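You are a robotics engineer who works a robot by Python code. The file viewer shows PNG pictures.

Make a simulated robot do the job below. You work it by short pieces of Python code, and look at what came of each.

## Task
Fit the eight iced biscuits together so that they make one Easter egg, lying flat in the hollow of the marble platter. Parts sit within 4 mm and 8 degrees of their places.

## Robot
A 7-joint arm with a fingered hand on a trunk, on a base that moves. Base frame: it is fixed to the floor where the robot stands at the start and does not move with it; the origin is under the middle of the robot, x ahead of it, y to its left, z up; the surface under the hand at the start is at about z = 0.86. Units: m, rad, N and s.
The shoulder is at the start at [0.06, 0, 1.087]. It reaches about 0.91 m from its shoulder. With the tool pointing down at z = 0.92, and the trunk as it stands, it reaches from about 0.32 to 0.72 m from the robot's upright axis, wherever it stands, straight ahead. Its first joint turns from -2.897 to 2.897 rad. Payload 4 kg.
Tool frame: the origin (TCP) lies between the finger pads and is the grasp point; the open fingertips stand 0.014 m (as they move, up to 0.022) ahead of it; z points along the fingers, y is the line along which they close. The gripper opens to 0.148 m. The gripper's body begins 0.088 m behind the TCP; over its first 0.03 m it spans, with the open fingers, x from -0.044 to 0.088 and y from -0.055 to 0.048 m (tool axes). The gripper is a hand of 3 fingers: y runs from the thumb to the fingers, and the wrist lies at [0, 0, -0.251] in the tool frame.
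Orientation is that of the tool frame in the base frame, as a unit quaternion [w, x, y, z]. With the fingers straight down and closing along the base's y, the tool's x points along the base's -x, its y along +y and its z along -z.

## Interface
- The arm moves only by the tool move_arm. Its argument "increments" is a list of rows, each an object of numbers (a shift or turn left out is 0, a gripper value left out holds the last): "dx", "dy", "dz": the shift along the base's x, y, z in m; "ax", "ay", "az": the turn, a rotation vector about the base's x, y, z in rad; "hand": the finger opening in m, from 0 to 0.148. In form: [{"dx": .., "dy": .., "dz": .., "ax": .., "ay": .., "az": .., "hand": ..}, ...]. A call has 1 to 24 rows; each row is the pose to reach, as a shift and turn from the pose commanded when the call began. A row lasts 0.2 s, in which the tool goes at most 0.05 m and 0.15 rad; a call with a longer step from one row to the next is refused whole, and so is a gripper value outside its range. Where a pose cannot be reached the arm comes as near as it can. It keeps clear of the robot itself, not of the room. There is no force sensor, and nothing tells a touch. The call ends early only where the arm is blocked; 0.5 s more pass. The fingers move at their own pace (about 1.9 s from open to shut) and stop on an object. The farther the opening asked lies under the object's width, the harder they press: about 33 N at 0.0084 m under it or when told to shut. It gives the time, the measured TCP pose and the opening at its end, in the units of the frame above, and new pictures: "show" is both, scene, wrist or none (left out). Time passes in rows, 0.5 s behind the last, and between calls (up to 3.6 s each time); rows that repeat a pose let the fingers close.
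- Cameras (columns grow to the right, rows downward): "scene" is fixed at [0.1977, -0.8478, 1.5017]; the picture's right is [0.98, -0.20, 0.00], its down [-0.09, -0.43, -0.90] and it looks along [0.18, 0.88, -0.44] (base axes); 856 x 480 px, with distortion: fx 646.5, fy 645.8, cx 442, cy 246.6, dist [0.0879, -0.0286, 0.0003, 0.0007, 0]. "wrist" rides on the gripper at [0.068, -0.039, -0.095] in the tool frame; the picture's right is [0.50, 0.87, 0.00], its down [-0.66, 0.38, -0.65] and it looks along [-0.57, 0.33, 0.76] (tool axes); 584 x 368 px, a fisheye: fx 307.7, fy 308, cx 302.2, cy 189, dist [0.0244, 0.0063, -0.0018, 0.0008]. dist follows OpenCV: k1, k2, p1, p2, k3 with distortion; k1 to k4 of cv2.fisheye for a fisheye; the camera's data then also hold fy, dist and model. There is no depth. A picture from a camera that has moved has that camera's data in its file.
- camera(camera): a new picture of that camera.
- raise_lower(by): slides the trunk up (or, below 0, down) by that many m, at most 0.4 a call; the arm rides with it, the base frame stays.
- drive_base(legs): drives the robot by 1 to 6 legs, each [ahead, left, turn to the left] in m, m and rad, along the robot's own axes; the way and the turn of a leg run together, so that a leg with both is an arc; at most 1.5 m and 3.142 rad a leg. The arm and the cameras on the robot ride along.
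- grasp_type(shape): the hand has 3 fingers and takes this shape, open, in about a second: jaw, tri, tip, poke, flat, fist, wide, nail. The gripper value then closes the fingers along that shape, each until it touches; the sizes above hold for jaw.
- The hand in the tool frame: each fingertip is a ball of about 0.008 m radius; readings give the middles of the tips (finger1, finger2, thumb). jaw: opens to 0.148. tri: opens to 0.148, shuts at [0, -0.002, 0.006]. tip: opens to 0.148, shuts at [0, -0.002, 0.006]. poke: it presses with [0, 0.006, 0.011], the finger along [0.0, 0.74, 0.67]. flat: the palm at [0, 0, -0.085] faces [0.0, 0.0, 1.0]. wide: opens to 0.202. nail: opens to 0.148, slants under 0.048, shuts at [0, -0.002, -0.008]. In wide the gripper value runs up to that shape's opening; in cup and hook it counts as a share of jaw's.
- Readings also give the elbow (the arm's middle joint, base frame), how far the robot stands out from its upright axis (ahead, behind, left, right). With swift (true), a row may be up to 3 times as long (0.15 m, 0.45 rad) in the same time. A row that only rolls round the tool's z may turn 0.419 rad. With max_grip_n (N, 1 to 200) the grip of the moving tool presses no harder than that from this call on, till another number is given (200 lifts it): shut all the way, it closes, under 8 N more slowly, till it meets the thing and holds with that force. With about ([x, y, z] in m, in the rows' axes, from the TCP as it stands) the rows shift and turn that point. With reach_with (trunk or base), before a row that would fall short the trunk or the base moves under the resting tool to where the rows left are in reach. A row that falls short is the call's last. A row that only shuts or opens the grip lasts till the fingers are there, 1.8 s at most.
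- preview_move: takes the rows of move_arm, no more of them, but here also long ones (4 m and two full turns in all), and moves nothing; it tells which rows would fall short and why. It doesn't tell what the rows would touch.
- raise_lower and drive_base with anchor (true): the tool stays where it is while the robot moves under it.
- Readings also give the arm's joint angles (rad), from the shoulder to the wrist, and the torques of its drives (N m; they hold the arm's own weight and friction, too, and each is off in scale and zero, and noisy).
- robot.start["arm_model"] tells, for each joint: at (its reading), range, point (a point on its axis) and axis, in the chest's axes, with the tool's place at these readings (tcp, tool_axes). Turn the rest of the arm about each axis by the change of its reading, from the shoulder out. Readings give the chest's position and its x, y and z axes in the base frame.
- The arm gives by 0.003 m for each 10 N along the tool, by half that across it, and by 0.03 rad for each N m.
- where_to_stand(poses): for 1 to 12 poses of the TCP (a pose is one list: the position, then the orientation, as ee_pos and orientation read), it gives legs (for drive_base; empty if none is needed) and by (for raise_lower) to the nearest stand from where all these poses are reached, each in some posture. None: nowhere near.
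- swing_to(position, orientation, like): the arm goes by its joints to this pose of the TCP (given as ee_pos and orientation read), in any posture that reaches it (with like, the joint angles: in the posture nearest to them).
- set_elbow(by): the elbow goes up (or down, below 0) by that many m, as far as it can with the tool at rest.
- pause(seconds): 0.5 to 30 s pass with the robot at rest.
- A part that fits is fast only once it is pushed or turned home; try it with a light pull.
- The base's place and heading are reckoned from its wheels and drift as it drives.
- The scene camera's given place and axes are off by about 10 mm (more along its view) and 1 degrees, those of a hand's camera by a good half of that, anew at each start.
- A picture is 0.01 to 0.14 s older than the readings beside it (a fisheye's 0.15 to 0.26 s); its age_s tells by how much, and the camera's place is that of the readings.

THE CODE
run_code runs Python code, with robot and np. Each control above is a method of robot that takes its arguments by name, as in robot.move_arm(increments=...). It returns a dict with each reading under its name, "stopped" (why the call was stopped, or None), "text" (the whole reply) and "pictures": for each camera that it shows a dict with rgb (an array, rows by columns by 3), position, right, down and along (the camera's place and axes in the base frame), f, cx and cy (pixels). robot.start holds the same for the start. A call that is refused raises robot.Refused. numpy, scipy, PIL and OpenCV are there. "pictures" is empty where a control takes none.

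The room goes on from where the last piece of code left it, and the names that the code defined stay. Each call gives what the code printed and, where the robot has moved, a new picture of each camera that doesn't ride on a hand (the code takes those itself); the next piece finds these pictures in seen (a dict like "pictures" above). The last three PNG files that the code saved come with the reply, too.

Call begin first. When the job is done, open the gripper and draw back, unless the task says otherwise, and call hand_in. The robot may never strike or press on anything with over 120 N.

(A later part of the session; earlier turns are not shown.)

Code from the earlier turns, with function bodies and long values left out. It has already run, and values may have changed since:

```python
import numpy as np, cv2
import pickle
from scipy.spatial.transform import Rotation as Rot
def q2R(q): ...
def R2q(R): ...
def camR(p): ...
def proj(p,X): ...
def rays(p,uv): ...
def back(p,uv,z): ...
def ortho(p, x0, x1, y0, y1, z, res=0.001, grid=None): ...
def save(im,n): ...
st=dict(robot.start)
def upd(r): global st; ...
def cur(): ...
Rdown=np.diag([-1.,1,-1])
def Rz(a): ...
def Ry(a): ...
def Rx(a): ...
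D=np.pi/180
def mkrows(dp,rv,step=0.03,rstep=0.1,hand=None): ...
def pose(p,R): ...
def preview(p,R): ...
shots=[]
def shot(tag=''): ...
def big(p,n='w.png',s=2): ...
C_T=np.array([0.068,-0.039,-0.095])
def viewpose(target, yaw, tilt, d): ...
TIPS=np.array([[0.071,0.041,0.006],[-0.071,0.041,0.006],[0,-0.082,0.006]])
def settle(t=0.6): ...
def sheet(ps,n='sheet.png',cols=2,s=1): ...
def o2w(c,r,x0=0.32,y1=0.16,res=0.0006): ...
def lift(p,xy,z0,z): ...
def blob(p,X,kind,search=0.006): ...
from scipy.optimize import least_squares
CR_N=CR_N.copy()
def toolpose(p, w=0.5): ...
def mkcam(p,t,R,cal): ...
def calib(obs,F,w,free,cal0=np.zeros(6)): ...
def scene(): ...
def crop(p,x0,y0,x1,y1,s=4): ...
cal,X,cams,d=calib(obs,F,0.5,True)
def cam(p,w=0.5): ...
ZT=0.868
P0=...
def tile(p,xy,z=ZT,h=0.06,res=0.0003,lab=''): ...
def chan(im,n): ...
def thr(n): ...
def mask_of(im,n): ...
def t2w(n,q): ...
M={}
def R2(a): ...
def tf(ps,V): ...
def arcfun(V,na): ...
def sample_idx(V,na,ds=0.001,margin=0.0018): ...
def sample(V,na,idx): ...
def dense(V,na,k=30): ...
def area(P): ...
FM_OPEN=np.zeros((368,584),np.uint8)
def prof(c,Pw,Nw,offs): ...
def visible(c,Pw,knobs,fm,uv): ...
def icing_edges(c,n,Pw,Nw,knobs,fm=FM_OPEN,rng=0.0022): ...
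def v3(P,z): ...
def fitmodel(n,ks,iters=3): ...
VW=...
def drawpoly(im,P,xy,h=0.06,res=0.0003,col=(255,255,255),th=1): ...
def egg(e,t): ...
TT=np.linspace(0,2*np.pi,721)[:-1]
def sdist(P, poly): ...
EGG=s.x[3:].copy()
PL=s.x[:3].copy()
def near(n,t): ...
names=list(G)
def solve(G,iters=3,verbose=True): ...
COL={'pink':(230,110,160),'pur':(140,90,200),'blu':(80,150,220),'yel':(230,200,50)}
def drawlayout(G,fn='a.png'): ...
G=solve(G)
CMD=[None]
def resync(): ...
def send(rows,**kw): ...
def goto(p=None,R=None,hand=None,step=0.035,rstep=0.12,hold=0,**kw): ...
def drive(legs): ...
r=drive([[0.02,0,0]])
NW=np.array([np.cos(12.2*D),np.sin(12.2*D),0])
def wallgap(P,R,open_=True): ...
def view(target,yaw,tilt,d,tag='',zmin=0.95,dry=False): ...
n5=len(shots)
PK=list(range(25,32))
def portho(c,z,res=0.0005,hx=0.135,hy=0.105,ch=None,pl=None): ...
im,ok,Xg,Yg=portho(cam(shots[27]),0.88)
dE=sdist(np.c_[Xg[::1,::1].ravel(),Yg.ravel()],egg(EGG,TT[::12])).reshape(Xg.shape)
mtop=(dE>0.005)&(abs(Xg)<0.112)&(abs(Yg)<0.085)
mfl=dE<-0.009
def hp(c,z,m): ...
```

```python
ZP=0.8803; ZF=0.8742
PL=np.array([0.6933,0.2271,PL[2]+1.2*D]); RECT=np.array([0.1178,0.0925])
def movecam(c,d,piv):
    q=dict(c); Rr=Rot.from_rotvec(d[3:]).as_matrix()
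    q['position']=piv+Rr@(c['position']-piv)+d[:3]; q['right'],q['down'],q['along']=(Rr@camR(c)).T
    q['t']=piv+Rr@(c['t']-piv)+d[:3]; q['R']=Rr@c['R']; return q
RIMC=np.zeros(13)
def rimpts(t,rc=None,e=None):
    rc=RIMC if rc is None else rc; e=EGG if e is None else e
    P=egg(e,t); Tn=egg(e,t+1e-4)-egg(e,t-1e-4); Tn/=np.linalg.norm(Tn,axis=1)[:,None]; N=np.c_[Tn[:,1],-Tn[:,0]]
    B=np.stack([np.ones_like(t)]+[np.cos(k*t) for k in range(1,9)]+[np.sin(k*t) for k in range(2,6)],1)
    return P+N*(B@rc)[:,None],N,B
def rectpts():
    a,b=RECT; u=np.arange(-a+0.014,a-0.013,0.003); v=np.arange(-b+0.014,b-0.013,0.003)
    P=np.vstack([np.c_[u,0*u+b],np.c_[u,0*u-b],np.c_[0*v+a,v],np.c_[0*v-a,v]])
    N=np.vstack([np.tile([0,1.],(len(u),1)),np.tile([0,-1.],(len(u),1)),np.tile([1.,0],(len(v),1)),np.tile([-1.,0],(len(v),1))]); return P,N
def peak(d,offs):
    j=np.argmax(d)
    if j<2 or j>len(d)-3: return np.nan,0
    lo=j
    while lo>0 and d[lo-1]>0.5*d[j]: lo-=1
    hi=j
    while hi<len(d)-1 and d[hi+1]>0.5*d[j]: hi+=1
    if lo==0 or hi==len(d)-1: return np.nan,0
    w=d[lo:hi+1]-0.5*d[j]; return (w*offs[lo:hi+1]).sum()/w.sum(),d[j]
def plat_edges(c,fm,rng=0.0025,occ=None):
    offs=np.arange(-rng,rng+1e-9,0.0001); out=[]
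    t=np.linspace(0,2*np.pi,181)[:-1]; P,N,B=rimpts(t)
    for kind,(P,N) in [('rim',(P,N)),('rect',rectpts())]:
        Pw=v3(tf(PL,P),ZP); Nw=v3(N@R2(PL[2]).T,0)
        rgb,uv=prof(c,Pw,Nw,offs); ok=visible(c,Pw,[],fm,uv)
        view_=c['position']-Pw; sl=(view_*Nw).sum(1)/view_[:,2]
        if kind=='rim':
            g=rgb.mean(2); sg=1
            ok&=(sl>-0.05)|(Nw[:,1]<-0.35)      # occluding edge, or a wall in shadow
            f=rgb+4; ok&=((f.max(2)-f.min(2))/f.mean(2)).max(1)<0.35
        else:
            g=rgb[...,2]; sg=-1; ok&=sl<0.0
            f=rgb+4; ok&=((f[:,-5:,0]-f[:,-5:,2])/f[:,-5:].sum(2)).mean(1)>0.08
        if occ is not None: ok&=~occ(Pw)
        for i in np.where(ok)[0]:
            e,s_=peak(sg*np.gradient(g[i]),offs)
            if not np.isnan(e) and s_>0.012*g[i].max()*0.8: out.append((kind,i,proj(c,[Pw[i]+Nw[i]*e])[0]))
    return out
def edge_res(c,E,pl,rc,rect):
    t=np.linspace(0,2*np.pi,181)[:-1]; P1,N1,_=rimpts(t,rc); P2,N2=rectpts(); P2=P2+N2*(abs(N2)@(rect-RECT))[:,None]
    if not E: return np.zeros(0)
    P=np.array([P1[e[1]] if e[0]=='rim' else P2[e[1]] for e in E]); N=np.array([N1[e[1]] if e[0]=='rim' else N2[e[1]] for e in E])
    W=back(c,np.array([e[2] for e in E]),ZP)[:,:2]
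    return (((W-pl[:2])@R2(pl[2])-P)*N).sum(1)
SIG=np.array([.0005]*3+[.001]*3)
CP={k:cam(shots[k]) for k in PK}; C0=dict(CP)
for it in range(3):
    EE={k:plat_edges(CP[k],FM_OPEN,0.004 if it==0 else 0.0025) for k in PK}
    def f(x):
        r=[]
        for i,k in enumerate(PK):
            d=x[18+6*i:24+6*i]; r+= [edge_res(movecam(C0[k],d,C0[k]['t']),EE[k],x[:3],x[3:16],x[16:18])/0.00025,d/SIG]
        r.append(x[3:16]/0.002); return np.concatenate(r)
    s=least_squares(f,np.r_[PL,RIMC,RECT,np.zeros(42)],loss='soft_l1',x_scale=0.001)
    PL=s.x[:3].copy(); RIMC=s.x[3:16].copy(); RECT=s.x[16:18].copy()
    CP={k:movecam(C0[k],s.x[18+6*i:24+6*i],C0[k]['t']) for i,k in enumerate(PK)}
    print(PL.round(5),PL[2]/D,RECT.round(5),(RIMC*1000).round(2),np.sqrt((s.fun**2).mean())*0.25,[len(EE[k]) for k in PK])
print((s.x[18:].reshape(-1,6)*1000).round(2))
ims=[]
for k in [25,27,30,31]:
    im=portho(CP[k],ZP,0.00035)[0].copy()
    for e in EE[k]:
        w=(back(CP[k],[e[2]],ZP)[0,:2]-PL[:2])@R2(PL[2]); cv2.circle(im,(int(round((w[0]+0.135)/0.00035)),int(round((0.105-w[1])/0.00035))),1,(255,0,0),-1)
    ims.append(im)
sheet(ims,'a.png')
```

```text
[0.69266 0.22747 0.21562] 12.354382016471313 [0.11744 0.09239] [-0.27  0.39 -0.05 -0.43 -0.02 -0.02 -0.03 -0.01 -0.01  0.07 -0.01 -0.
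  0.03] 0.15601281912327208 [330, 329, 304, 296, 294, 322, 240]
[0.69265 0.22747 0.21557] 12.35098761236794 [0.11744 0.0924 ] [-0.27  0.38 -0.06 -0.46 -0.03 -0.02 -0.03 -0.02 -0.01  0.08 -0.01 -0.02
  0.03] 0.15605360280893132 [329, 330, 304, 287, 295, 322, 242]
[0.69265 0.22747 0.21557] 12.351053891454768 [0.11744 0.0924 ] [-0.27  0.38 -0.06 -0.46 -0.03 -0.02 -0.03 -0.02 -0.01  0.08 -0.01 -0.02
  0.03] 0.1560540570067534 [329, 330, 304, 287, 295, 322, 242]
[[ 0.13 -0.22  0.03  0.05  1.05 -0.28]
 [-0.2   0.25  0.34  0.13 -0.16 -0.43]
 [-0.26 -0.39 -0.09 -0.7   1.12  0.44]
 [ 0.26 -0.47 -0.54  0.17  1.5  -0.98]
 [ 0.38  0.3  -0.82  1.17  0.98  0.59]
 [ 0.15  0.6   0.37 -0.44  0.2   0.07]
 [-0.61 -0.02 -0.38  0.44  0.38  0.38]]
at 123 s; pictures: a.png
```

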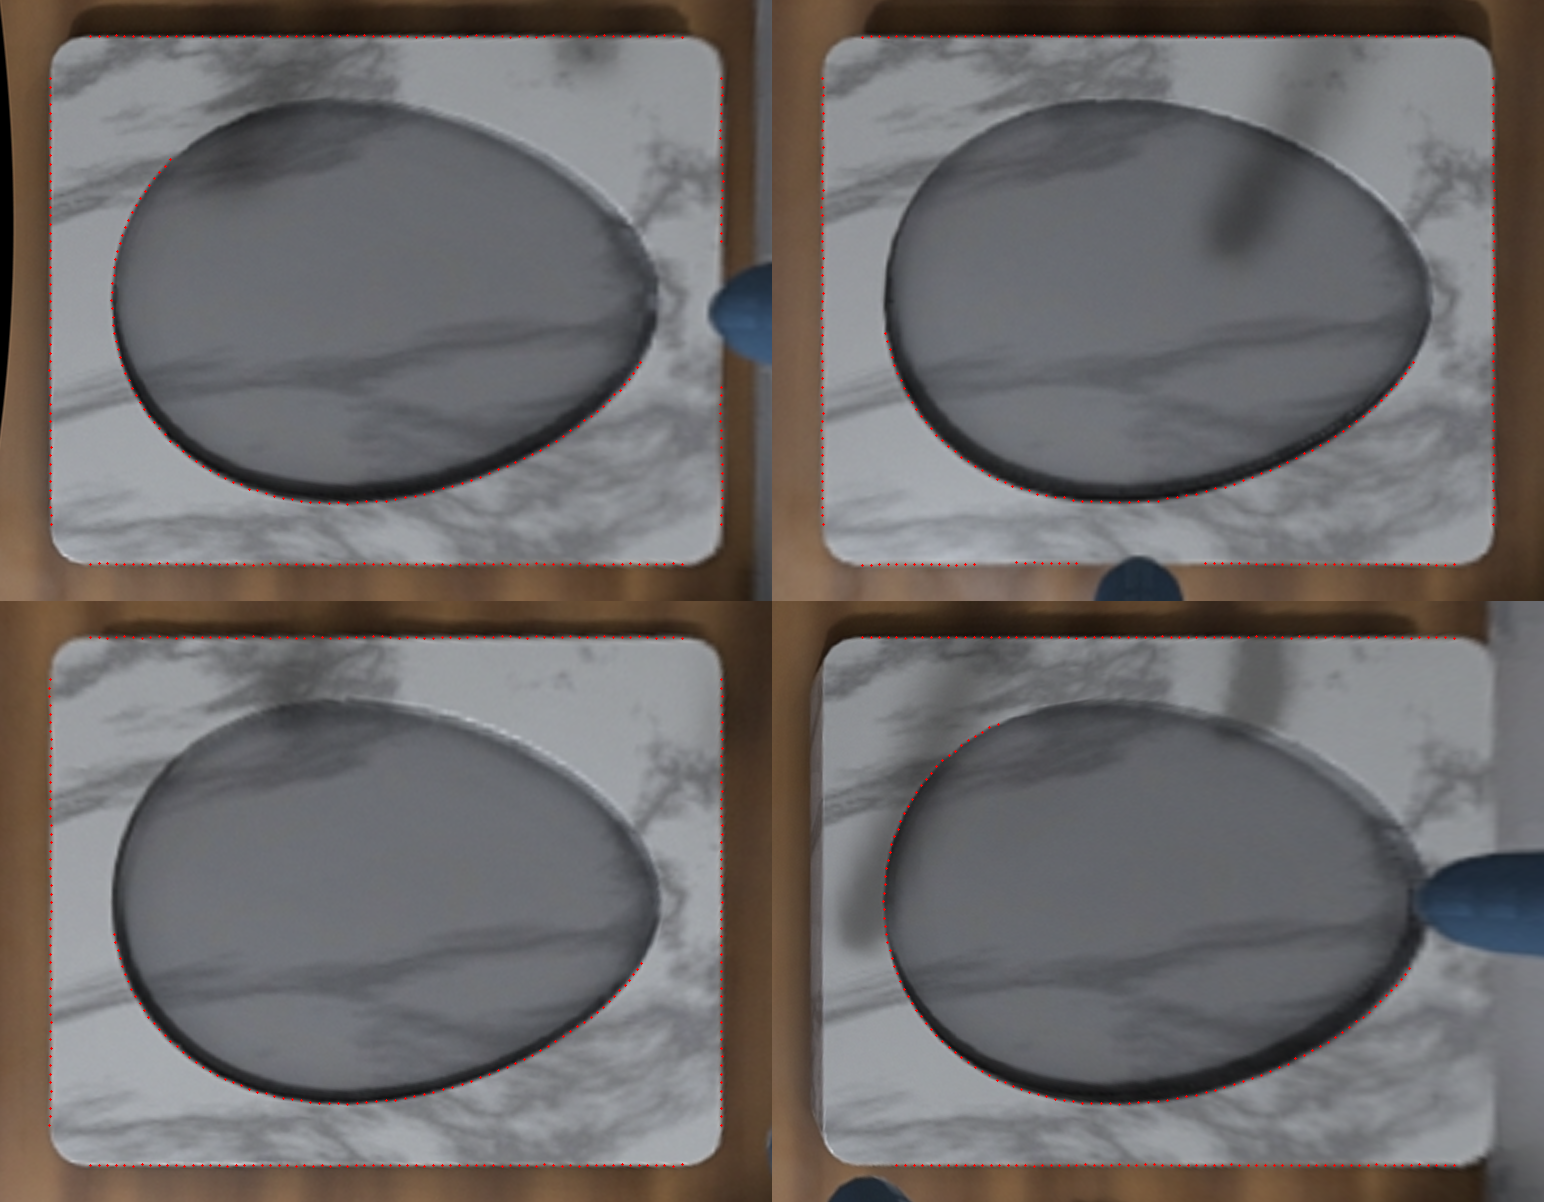

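```python
RIMC[9:]=0
RP=rimpts(TT)[0]; print(RP.min(0),RP.max(0))
# icing height from bundle-adjusted views
for n in ['pinkA','bluA','yelB','yelA']:
    m=M[n]; V=m['V']; na=m['na']; idx=sample_idx(V,na); P,N=sample(V,na,idx); E={}
    for k in VW[n]:
        Pw=v3(P+m['pose'][:2],ZT); Nw=v3(N,0); e=icing_edges(cams[k],n,Pw,Nw,[np.r_[m['pose'][:2],ZT]],rng=0.0025); ok=~np.isnan(e)
        E[k]=(ok,proj(cams[k],(Pw+Nw*np.nan_to_num(e)[:,None])[ok]))
    def f(x):
        return np.concatenate([(((back(cams[k],E[k][1],x[3])[:,:2]-x[:2])@R2(x[2])-P[E[k][0]])*N[E[k][0]]).sum(1)-x[4] for k in E])/0.0002
    s=least_squares(f,np.r_[m['pose'],ZT,0],loss='soft_l1',x_scale=0.001); print(n,s.x.round(5),np.sqrt((s.fun**2).mean())*0.2)
import matplotlib; matplotlib.use('Agg')
```

```text
[-0.096007   -0.07083451] [0.09579438 0.07083451]
pinkA [ 3.8220e-01  9.3340e-02  2.1900e-03  8.6788e-01 -1.0000e-04] 0.20740758856707298
bluA [5.487e-01 2.080e-03 3.000e-04 8.678e-01 3.000e-05] 0.1927155156687016
yelB [ 4.7722e-01  2.7621e-01 -3.0000e-05  8.6810e-01 -1.0000e-05] 0.20575042534679608
yelA [ 4.6403e-01 -4.4910e-02  0.0000e+00  8.6799e-01  1.0000e-05] 0.19166646765884846
Traceback (most recent call last):
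  File "code35", line 12, in <module>
    import matplotlib; matplotlib.use('Agg')
    ^^^^^^^^^^^^^^^^^
ModuleNotFoundError: No module named 'matplotlib'
at 123 s; pictures: none, as the robot has not moved
```

```python
offs=np.arange(-0.003,0.00401,0.00025)
for n,k in [('pinkA',16),('yelA',16),('pinkB',18),('purB',19),('purA',17),('yelB',10),('bluB',20)]:
    m=M[n]; P,N=sample(m['V'],m['na'],sample_idx(m['V'],m['na'],0.001,0.004)); ps=m['ps'][k]; c=cam(shots[k])
    Pw=v3(tf(ps,P),ZT); Nw=v3(N@R2(ps[2]).T,0); rgb,uv=prof(c,Pw,Nw,offs); v=c['position']-Pw; sl=(v*Nw).sum(1)/v[:,2]
    ok=visible(c,Pw,[np.r_[ps[:2],ZT]],FM_OPEN,uv)&(abs(sl+0.15)<0.3)&(Nw[:,1]>0.2)
    if ok.sum()>3:
        g=rgb[ok][...,0].mean(0); e,_=peak(-np.gradient(g)*(offs>0.0003),offs); print(n,ok.sum(),round(sl[ok].mean(),2),round(e*1000,2),g.round().astype(int).tolist())
save(np.hstack([crop(shots[19],175,0,305,75,6),crop(shots[15],310,0,440,75,6)]),'a.png')
save(crop(shots[19],240,125,340,220,8),'b.png')
```

```text
yelA 45 -0.18 1.38 [194, 194, 194, 195, 195, 195, 195, 194, 192, 190, 186, 182, 178, 172, 166, 156, 143, 128, 112, 96, 83, 73, 67, 64, 64, 64, 66, 68, 71]
pinkB 6 -0.42 0.93 [148, 148, 147, 147, 147, 146, 145, 144, 143, 143, 141, 139, 134, 127, 117, 106, 94, 83, 74, 67, 63, 62, 63, 65, 68, 71, 74, 76, 78]
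purB 7 -0.41 1.5 [90, 90, 90, 90, 90, 90, 90, 91, 92, 94, 98, 102, 106, 110, 111, 109, 104, 96, 86, 76, 68, 62, 59, 58, 58, 59, 60, 61, 62]
purA 41 -0.19 1.47 [108, 108, 108, 109, 109, 109, 110, 111, 113, 116, 119, 123, 126, 127, 125, 119, 110, 98, 86, 75, 65, 56, 50, 46, 45, 45, 47, 48, 50]
bluB 51 -0.16 1.97 [61, 61, 61, 60, 61, 62, 63, 66, 69, 74, 80, 87, 95, 102, 107, 110, 110, 105, 96, 85, 71, 58, 47, 39, 35, 34, 34, 35, 36]
at 123 s; pictures: a.png, b.png
```

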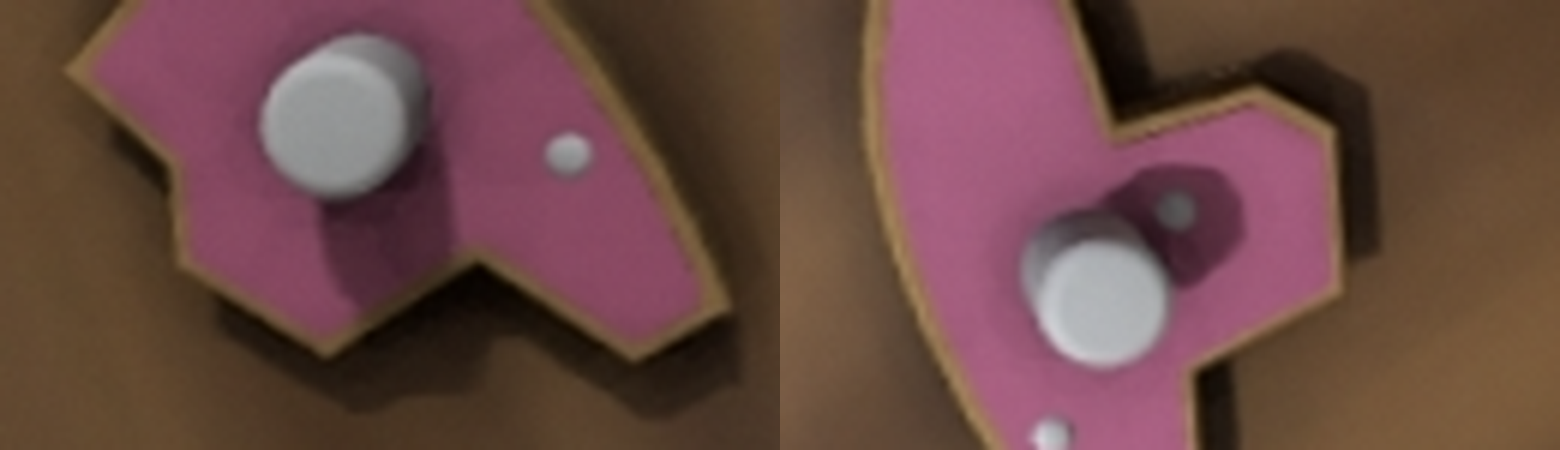

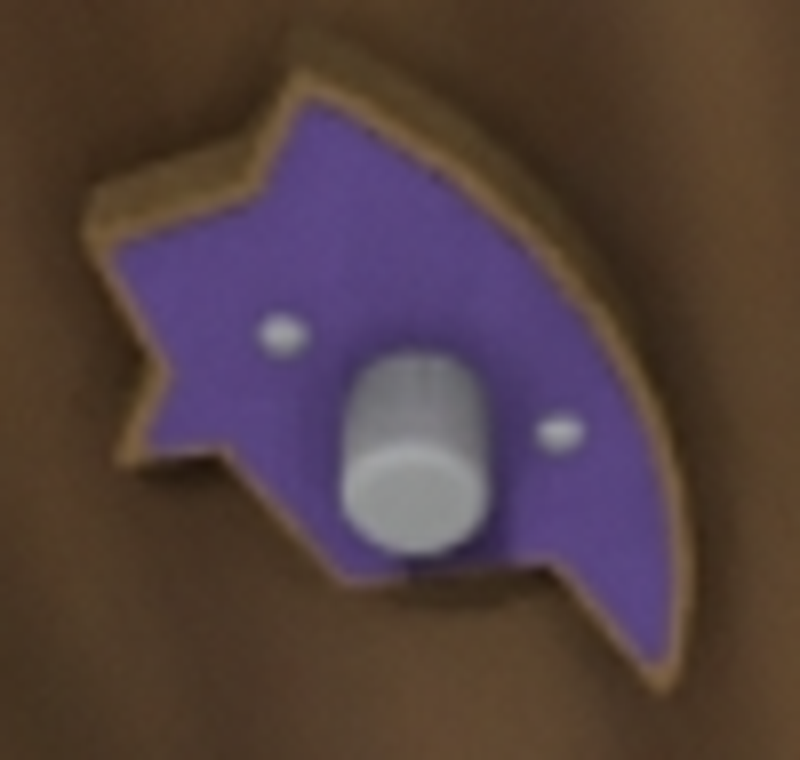

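```python
goto([0.50,0.18,1.02],Rz(-20*D)@Rdown)
def hand(w,n=1,**kw):
    return send([dict(hand=float(w))]*n,**kw)
ims=[]
for w in [0.1,0.06,0.04,0.03,0.02,0.012,0.0]:
    r=hand(w,2); print(w,r['grip_width'],r['fingertips'],r['t'])
    if w in (0.04,0.02,0.012,0.0): ims.append(shot('hand'))
sheet(ims,'a.png'); s=scene(); save(crop(s,420,130,560,260,6),'b.png')
```

```text
0.1 0.098 [[0.0498, 0.029, 0.0066], [-0.05, 0.0284, 0.0065], [0.0002, -0.0584, 0.0065]] 126.0
0.06 0.0601 [[0.0318, 0.0186, 0.0054], [-0.0323, 0.0191, 0.0059], [-0.0002, -0.0362, 0.0044]] 127.7
0.04 0.0406 [[0.023, 0.0121, 0.0052], [-0.0225, 0.0129, 0.0054], [-0.0007, -0.0268, 0.005]] 129.0
0.03 0.0289 [[0.0187, 0.0105, 0.0062], [-0.0194, 0.0109, 0.0064], [0.0001, -0.0215, 0.0066]] 130.3
0.02 0.0184 [[0.0084, 0.0031, 0.0014], [-0.0076, 0.0037, 0.0022], [0.0005, -0.012, 0.0032]] 131.3
0.012 0.0124 [[0.0072, 0.0032, 0.0022], [-0.0073, 0.003, 0.0028], [-0.001, -0.0107, 0.0038]] 132.3
0.0 0.0 [[0.0049, 0.0034, 0.005], [-0.0049, 0.0036, 0.0057], [0.0002, -0.0042, 0.0051]] 133.6
at 134 s; pictures: scene, a.png, b.png
```

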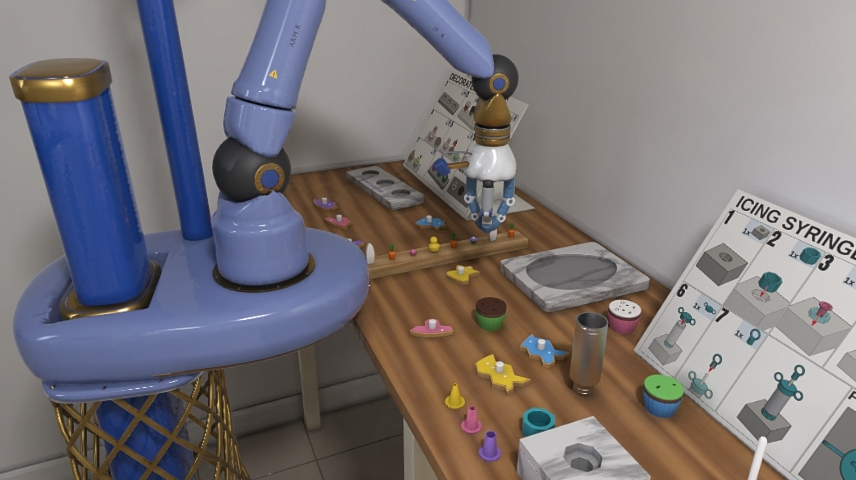

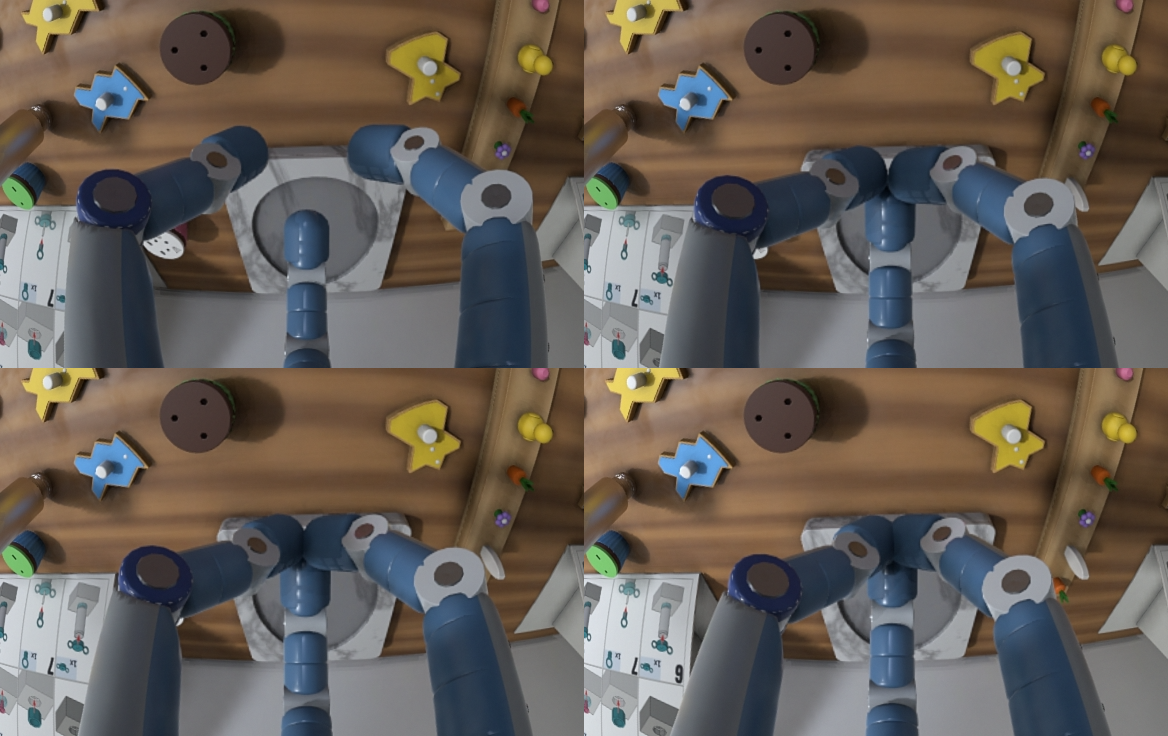

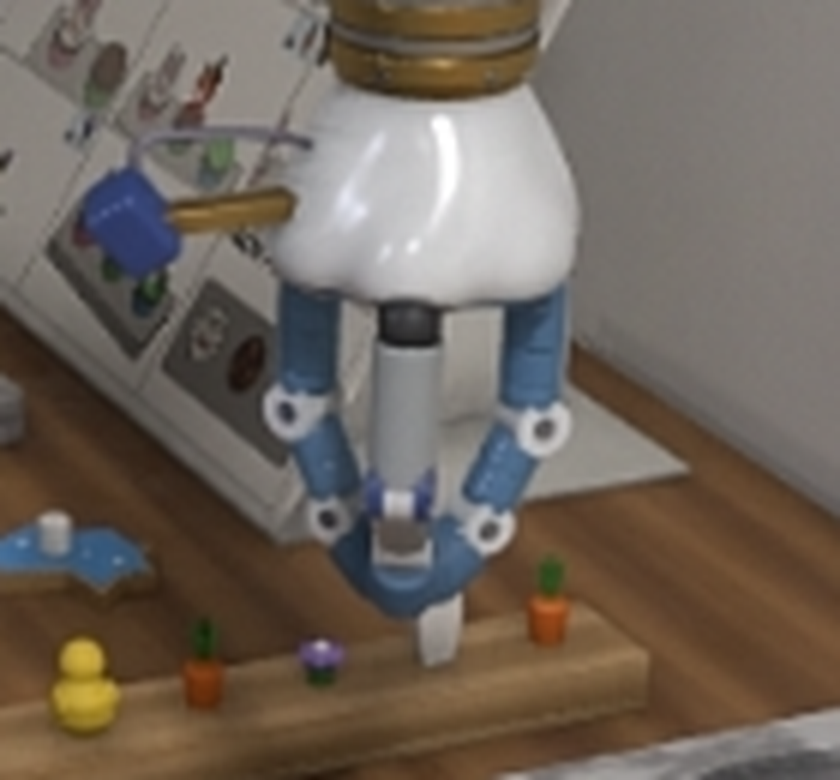

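```python
hand(0.148,2)
goto([0.42,0.40,1.04],Rz(0*D)@Rdown)
n6=len(shots); V2={}
for n,vs in [('bluB',[(-20,20,0.25),(-70,15,0.245),(60,20,0.25)]),('purA',[(-100,15,0.245),(-30,25,0.255)]),('pinkB',[(-30,25,0.255),(-90,15,0.245)]),('purB',[(-60,15,0.245),(0,20,0.25),(60,15,0.245)])]:
    V2[n]=[]
    for yaw,tl,d in vs:
        p=view([P0[n][0],P0[n][1],0.87],yaw,tl,d,tag=n,zmin=0.947)
        if p is not None: V2[n].append(len(shots)-1)
print(V2); sheet(shots[n6:],cols=3,s=0.9)
```

```text
{'bluB': [36, 37, 38], 'purA': [39, 40], 'pinkB': [41, 42], 'purB': [43, 44, 45]}
at 167 s; pictures: scene, sheet.png
```

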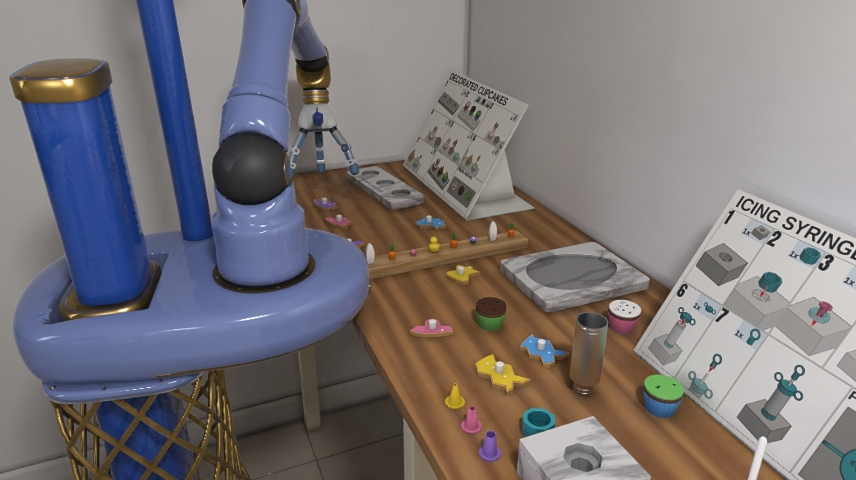

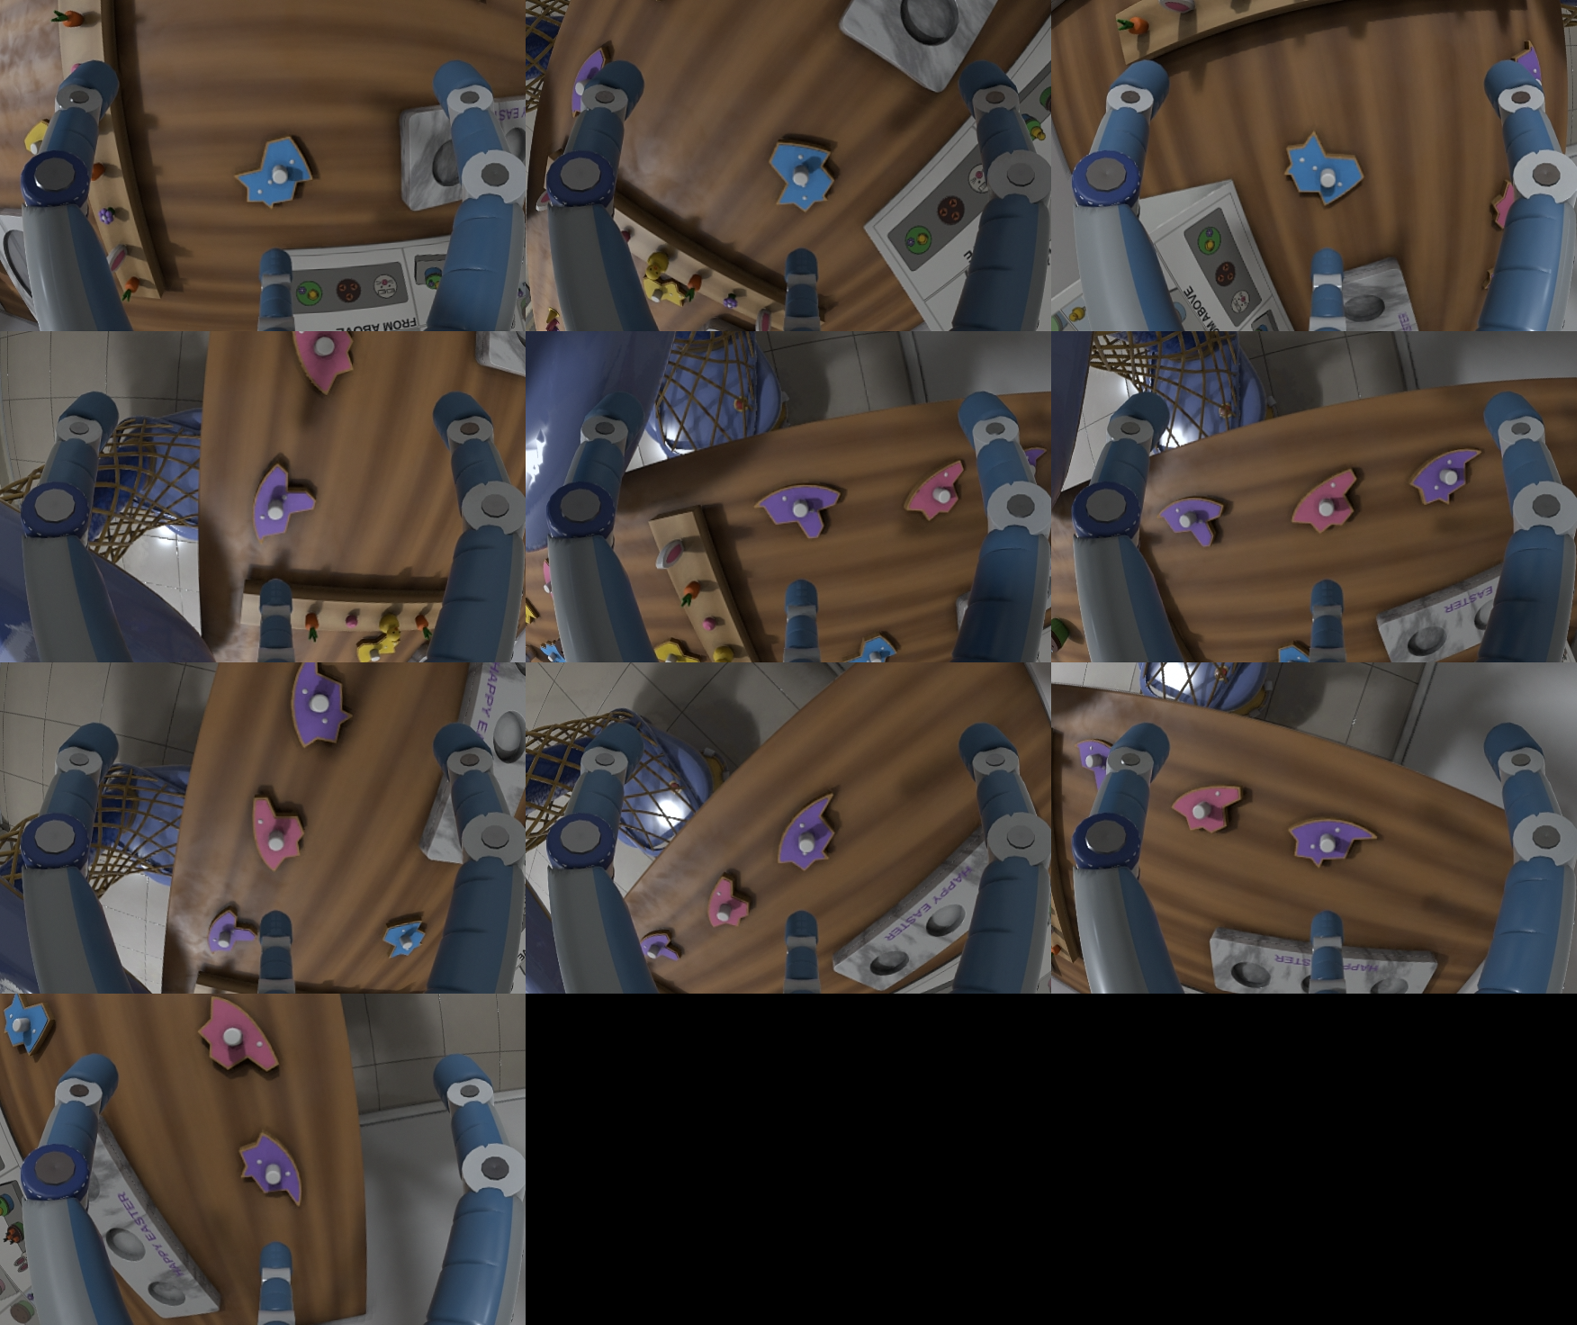

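```python
VW.update({'bluB':[20,36,37,38],'purA':[17,39,40,41,22],'pinkB':[18,40,41,42,44,45,39],'purB':[19,41,42,43,44,45]})
for n in ['bluB','purA','pinkB','purB']: fitmodel(n,VW[n])
offs=np.arange(-0.001,0.0045,0.0001)
for n in M:
    m=M[n]; P,N=sample(m['V'],m['na'],sample_idx(m['V'],m['na'],0.001,0.003)); es=[]
    for k in VW[n]:
        ps=m['ps'][k]; c=cam(shots[k])
        Pw=v3(tf(ps,P),ZT); Nw=v3(N@R2(ps[2]).T,0); rgb,uv=prof(c,Pw,Nw,offs); v=c['position']-Pw; sl=(v*Nw).sum(1)/v[:,2]
        ok=visible(c,Pw,[np.r_[ps[:2],ZT]],FM_OPEN,uv)&(sl<0.3)&(sl>-0.3)&(Nw[:,1]>0.3)
        for i in np.where(ok)[0]:
            g=(rgb[i,:,0]/255.)**2.2
            e,s_=peak(-np.gradient(g),offs)
            if not np.isnan(e) and g[-8:].mean()<0.4*g.max(): es.append(e)
    m['margin']=np.median(es); print(n,len(es),(np.percentile(es,[25,50,75])*1000).round(2))
# knob: top circle centre and height from several views
def knobfit(n):
    m=M[n]; th=np.linspace(0,2*np.pi,37)[:-1]; N=np.c_[np.cos(th),np.sin(th),0*th]; x=np.array([0,0,0.0145,0.0065])
    for it in range(3):
        E=[]
        for k in VW[n]:
            ps=m['ps'][k]; c=cam(shots[k]); ctr=np.r_[tf(ps,x[None,:2])[0],ZT+x[2]]
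            v=c['position']-ctr; vh=v[:2]/np.linalg.norm(v[:2]); Pw=ctr+N*x[3]; of=np.arange(-0.003,0.003,0.0001)
            rgb,uv=prof(c,Pw,N,of); ok=visible(c,Pw,[],FM_OPEN,uv)&(N[:,:2]@vh<0)
            for i in np.where(ok)[0]:
                e,s_=peak(-np.gradient((rgb[i].min(1)/255.)**2.2),of)
                if not np.isnan(e): E.append((k,proj(c,[Pw[i]+N[i]*e])[0]))
        def f(x):
            r=[]
            for k in VW[n]:
                uv=[e[1] for e in E if e[0]==k]
                if uv: r.append(np.linalg.norm(back(cam(shots[k]),np.array(uv),ZT+x[2])[:,:2]-tf(m['ps'][k],x[None,:2]),axis=1)-x[3])
            return np.concatenate(r)/0.0002
        s=least_squares(f,x,loss='soft_l1',x_scale=0.001); x=s.x
    V=dense(m['V'],m['na']); Vn=np.roll(V,-1,0); cr=V[:,0]*Vn[:,1]-V[:,1]*Vn[:,0]; cen=((V+Vn)*cr[:,None]).sum(0)/(3*cr.sum())
    print(n,(x*1000).round(2),'centroid',(cen*1000).round(1)); return x
KN={n:knobfit(n) for n in M}
```

```text
bluB rms mm 0.127 [(20, 130, [-0.4, -0.8, 0.0]), (36, 151, [0.6, 1.0, -0.1]), (37, 156, [0.5, 0.6, -0.0]), (38, 126, [-0.3, 1.3, 0.1])]
purA rms mm 0.144 [(17, 149, [-0.4, -0.8, -0.1]), (39, 143, [0.6, 0.3, -0.1]), (40, 145, [0.5, 0.3, -0.0]), (41, 116, [0.8, 0.9, 0.2]), (22, 80, [-0.1, 0.3, 0.1])]
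pinkB rms mm 0.122 [(18, 102, [-0.3, -2.1, -0.1]), (40, 84, [0.1, 0.4, -0.3]), (41, 116, [0.4, 1.1, 0.2]), (42, 107, [0.1, 0.6, -0.1]), (44, 113, [-0.2, 0.3, 0.2]), (45, 112, [0.3, 0.2, -0.0]), (39, 84, [0.4, 0.4, 0.0])]
purB rms mm 0.132 [(19, 138, [-1.1, -1.6, -0.1]), (41, 133, [0.6, 1.6, 0.1]), (42, 127, [0.8, 0.8, 0.0]), (43, 150, [1.3, 0.5, 0.0]), (44, 138, [0.2, 0.5, 0.0]), (45, 146, [1.0, 0.0, -0.1])]
pinkA 170 [0.34 0.52 1.08]
yelA 268 [1.07 1.27 1.4 ]
bluA 144 [1.75 1.86 1.98]
yelB 102 [1.19 1.39 1.5 ]
purA 126 [1.31 1.51 1.63]
pinkB 154 [1.29 1.41 1.56]
purB 116 [1.41 1.48 1.58]
bluB 119 [1.66 1.79 1.89]
pinkA [ 1.75 -0.09 13.09  5.88] centroid [1.1 1.2]
yelA [-0.5   0.45 13.98  5.69] centroid [-2.2 -0.3]
bluA [-0.91 -0.28 13.6   5.7 ] centroid [-0.1 -0.8]
yelB [-1.86 -2.16 13.78  5.72] centroid [1.2 0.7]
purA [-0.24  0.68 13.3   5.89] centroid [1.1 0.8]
pinkB [ 0.13  2.09 13.23  5.93] centroid [-0.4  2.3]
purB [ 0.94  1.43 13.4   5.95] centroid [1.4 0.7]
bluB [ 0.21  1.23 13.71  5.77] centroid [ 4.6 -0.7]
at 167 s; pictures: none, as the robot has not moved
```

```python
KR=0.006; KH=0.014
MG={'pink':0.0014,'yel':0.00135,'pur':0.0015,'blu':0.0018}
for n in M:
    m=M[n]
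    if not m.get('centred'):
        k=KN[n][:2]; m['V']=m['V']-k; m['pose'][:2]=tf(m['pose'],k[None])[0]
        for kk in m['ps']: m['ps'][kk]=np.r_[tf(m['ps'][kk],k[None])[0],m['ps'][kk][2]]
        G[n]=np.r_[tf(G[n],k[None])[0],G[n][2]]; m['centred']=True
def offset(P,d,lim=2.2):
    a=P-np.roll(P,1,0); b=np.roll(P,-1,0)-P; a/=np.linalg.norm(a,axis=1)[:,None]; b/=np.linalg.norm(b,axis=1)[:,None]
    na_=np.c_[a[:,1],-a[:,0]]; nb=np.c_[b[:,1],-b[:,0]]; mm=(na_+nb)/(1+(na_*nb).sum(1))[:,None]
    L=np.linalg.norm(mm,axis=1); mm*=np.minimum(1,lim/L)[:,None]
    return P+mm*d
for n in M: M[n]['dough']=offset(dense(M[n]['V'],M[n]['na'],14),MG[n[:-1]])
def resamp(P,ds=0.002):
    out=[]
    for i in range(len(P)):
        a,b=P[i],P[(i+1)%len(P)]; k=max(1,int(np.linalg.norm(b-a)/ds)); out+=[a+(b-a)*j/k for j in range(k)]
    return np.array(out)
RP=rimpts(TT[::3])[0]
def gaps(g,only=None):
    out={}; ns=list(g)
    W={n:tf(g[n],M[n]['dough']) for n in ns}
    for i,n in enumerate(ns):
        if only is None or n==only: out[(n,'wall')]=(-sdist(W[n],RP)).min()
        for m in ns[i+1:]:
            if only is not None and only not in (n,m): continue
            if np.linalg.norm(g[n][:2]-g[m][:2])>0.085: continue
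            d=min(sdist(W[n],W[m]).min(),sdist(W[m],W[n]).min())
            if d<0.006: out[(n,m)]=d
    return out
def pg(o): print({a+'-'+b:round(float(v)*1000,2) for (a,b),v in o.items()})
def solve2(G,wall=None,iters=2):
    IDX={n:sample_idx(M[n]['V'],M[n]['na'],0.003,0.004) for n in names}
    SP={n:sample(M[n]['V'],M[n]['na'],IDX[n]) for n in names}
    DPt={n:SP[n][0]+SP[n][1]*MG[n[:-1]] for n in names}
    x=np.concatenate([G[n] for n in names]+[[0.001,0.002]])
    for it in range(iters):
        g={n:x[3*i:3*i+3] for i,n in enumerate(names)}; pairs=[]
        for n in names:
            inner=np.where(IDX[n][:,0]>=0)[0]; Q=tf(g[n],DPt[n][inner]+0.001*SP[n][1][inner])
            ds=np.array([sdist(Q,tf(g[m],M[m]['dough'])) if m!=n else np.full(len(inner),9) for m in names])
            for j,m in enumerate(names):
                sel=inner[(ds.argmin(0)==j)&(ds.min(0)<0.003)]
                if len(sel): pairs.append((n,m,sel))
        def f(x):
            g={n:x[3*i:3*i+3] for i,n in enumerate(names)}; r=[]
            for n,m,sel in pairs: r.append(sdist(tf(g[n],DPt[n][sel]),tf(g[m],M[m]['dough']))-x[-2])
            for n in names: r.append((-sdist(tf(g[n],DPt[n][IDX[n][:,0]<0]),RP)-x[-1])*0.7)
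            return np.concatenate(r)*1000
        s=least_squares(f,x,loss='soft_l1',f_scale=0.3,x_scale=np.r_[[.001,.001,.02]*8,.001,.001],max_nfev=30); x=s.x
    print('rms',np.sqrt((s.fun**2).mean()).round(3),'gap',(x[-2:]*1000).round(2))
    return {n:x[3*i:3*i+3] for i,n in enumerate(names)}
G=solve2(G); pg(gaps(G))
def drawlayout(G,fn='a.png',G2=None):
    im=np.full((800,1100,3),60,np.uint8); f=lambda P:(np.c_[550+P[:,0]/0.0002,400-P[:,1]/0.0002]*16).astype(np.int32)
    cv2.polylines(im,[f(RP)],True,(255,255,255),1,cv2.LINE_AA,4)
    for n in G:
        cv2.fillPoly(im,[f(tf(G[n],M[n]['dough']))],(200,160,100),cv2.LINE_AA,4)
        cv2.fillPoly(im,[f(tf(G[n],dense(M[n]['V'],M[n]['na'])))],COL[n[:-1]],cv2.LINE_AA,4)
        c=f(G[n][None,:2])[0]//16; cv2.circle(im,(int(c[0]),int(c[1])),30,(255,255,255),-1); cv2.putText(im,n,(int(c[0])-22,int(c[1])+5),0,0.5,(0,0,0),1)
    for n in (G2 or {}): cv2.polylines(im,[f(tf(G2[n],M[n]['dough']))],True,(0,255,0),1,cv2.LINE_AA,4)
    save(im,fn)
drawlayout(G)
for n in G: print(n,G[n][:2].round(4),round(G[n][2]/D,1),'world',tf(PL,G[n][None,:2])[0].round(4),'turn',round(((G[n][2]+PL[2])/D+180)%360-180,1))
```

```text
rms 0.125 gap [1.21 1.43]
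{'pinkA-wall': 1.24, 'pinkA-bluB': 0.88, 'pinkA-bluA': 1.09, 'pinkA-pinkB': 1.0, 'bluB-wall': 1.31, 'bluB-yelA': 0.71, 'bluB-bluA': 0.38, 'yelB-wall': 1.16, 'yelB-purA': 1.11, 'yelB-yelA': 1.03, 'yelB-bluA': 0.97, 'purB-wall': 1.05, 'purB-purA': 1.01, 'purB-yelA': 0.99, 'purA-wall': 1.35, 'purA-yelA': 1.09, 'yelA-wall': 1.32, 'yelA-bluA': 0.98, 'bluA-wall': 1.11, 'bluA-pinkB': 0.97, 'pinkB-wall': 1.38}
pinkA [0.0641 0.023 ] 142.2 world [0.7504 0.2637] turn 154.5
bluB [0.0178 0.0397] 304.2 world [0.7015 0.2701] turn -43.5
yelB [-0.0257 -0.0453] 45.9 world [0.6772 0.1777] turn 58.2
purB [-0.0669  0.0278] -65.8 world [0.6213 0.2403] turn -53.5
purA [-0.069  -0.0246] 24.1 world [0.6306 0.1887] turn 36.5
yelA [-0.0232  0.0285] -26.8 world [0.6639 0.2504] turn -14.5
bluA [ 0.0193 -0.0307] 150.7 world [0.7181 0.2016] turn 163.1
pinkB [ 0.0632 -0.0219] 93.3 world [0.7591 0.2196] turn 105.6
at 167 s; pictures: a.png
```

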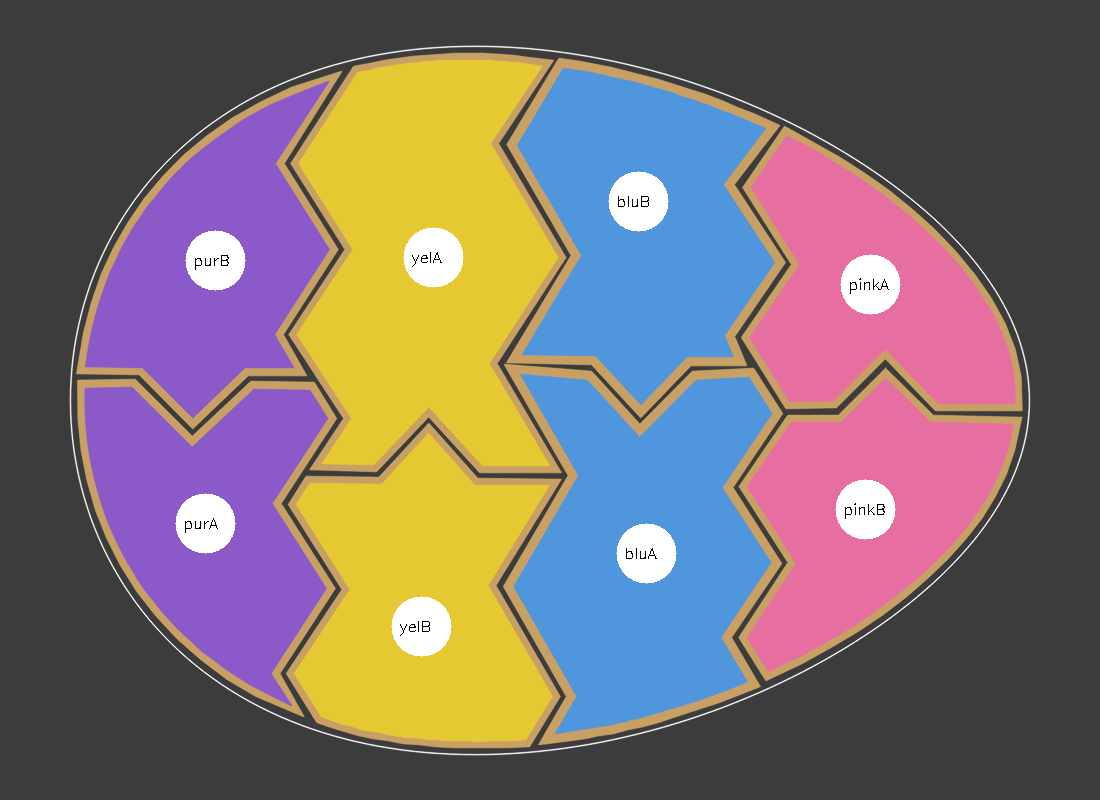

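```python
pickle.dump((M,G,EGG,RIMC,RECT,PL,cal,CR_N),open('model.pkl','wb'))
FM_40=np.zeros((368,584),np.uint8)
cv2.fillPoly(FM_40,[np.array([(58,368),(62,230),(72,183),(103,162),(145,172),(184,148),(202,124),(250,118),(273,138),(272,172),(238,199),(168,242),(154,252),(169,368)]),np.array([(278,204),(334,204),(336,368),(278,368)]),np.array([(342,122),(400,117),(441,124),(482,166),(512,162),(541,193),(539,240),(554,368),(448,368),(461,238),(398,192),(346,182)])],1)
def measure(c,n,ps,z=ZT,fm=FM_OPEN,knobs=(),rngs=(0.004,0.0025,0.002),ret=False):
    m=M[n]; P,N=sample(m['V'],m['na'],sample_idx(m['V'],m['na'],0.0008,0.0018)); ps=np.array(ps,float); ps0=ps.copy()
    for rng in rngs:
        Pw=v3(tf(ps,P),z); Nw=v3(N@R2(ps[2]).T,0)
        e=icing_edges(c,n,Pw,Nw,[np.r_[ps[:2],z]]+list(knobs),fm,rng); ok=~np.isnan(e)
        if ok.sum()<8: print('few edges',n,ok.sum()); return (ps,None) if ret else ps
        W=(Pw+Nw*np.nan_to_num(e)[:,None])[ok,:2]
        f=lambda x: np.r_[(((W-x[:2])@R2(x[2])-P[ok])*N[ok]).sum(1)/0.0002,(x-ps0)/[0.005,0.005,0.2]]
        s=least_squares(f,ps,loss='cauchy' if rng<0.003 else 'soft_l1',x_scale=[.001,.001,.03]); ps=s.x
    info=dict(n=int(ok.sum()),mad=float(np.median(abs(s.fun[:-3]))*0.2),W=W,ok=ok,P=P[ok],N=N[ok],uv=proj(c,v3(W,z)),sd=np.sqrt(np.diag(np.linalg.inv(s.jac.T@s.jac)))*[1000,1000,57.3])
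    return (ps,info) if ret else ps
def overlay(c,items,s=2.5,box=None):
    im=cv2.resize(c['rgb'],None,fx=s,fy=s,interpolation=cv2.INTER_CUBIC)
    for P3,col,kind in items:
        q=(proj(c,P3)+0.5)*s-0.5
        if kind=='line': cv2.polylines(im,[(q*16).astype(np.int32)],True,col,1,cv2.LINE_AA,4)
        else:
            for a in q: cv2.circle(im,(int(a[0]*16),int(a[1]*16)),20,col,-1,cv2.LINE_AA,4)
    if box: im=im[int(box[1]*s):int(box[3]*s),int(box[0]*s):int(box[2]*s)]
    return np.ascontiguousarray(im)
def icing3(n,ps,z): return v3(resamp(tf(ps,dense(M[n]['V'],M[n]['na']))),z)
def yawR(y): return Rz(y*D)@Rdown
def fmt(ps): return '(%.4f %.4f %.1f°)'%(ps[0],ps[1],((ps[2]/D+180)%360-180))
POSE={n:M[n]['pose'].copy() for n in M}
def approach(n,yaw,z1=0.975):
    ps=POSE[n]
    goto([ps[0],ps[1],z1],yawR(yaw),hand=0.04)
    goto([ps[0],ps[1],0.912],yawR(yaw),step=0.02); settle()
    c=cam(shot(n+' hover')); ps,inf=measure(c,n,ps,fm=FM_40,ret=True); POSE[n]=ps
    print(n,fmt(ps),inf['n'],round(inf['mad'],2),'tool',c['t'].round(4),'cmd',CMD[0][0].round(4),st['fingertips'])
    save(overlay(c,[(icing3(n,ps,ZT),(255,255,255),'line'),(v3(inf['W'],ZT),(0,255,0),'pts')],4,(150,20,460,250)),'a.png')
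    return c
goto([0.25,0.58,1.0],yawR(-30))
print(preview([POSE['pinkB'][0],POSE['pinkB'][1],0.975],yawR(-123)))
c=approach('pinkB',-123)
```

```text
every row is in reach
fingertips at the last pose, as now bent (base frame): [[0.328, 0.613, 0.97], [0.252, 0.494, 0.969], [0.186, 0.619, 0.969]]
pinkB (0.2552 0.5752 -0.0°) 89 0.07 tool [0.2568 0.5771 0.9114] cmd [0.2548 0.5758 0.912 ] [[0.0232, 0.0139, 0.0061], [-0.024, 0.0147, 0.007], [0.0003, -0.0276, 0.0072]]
at 176 s; pictures: scene, a.png
```

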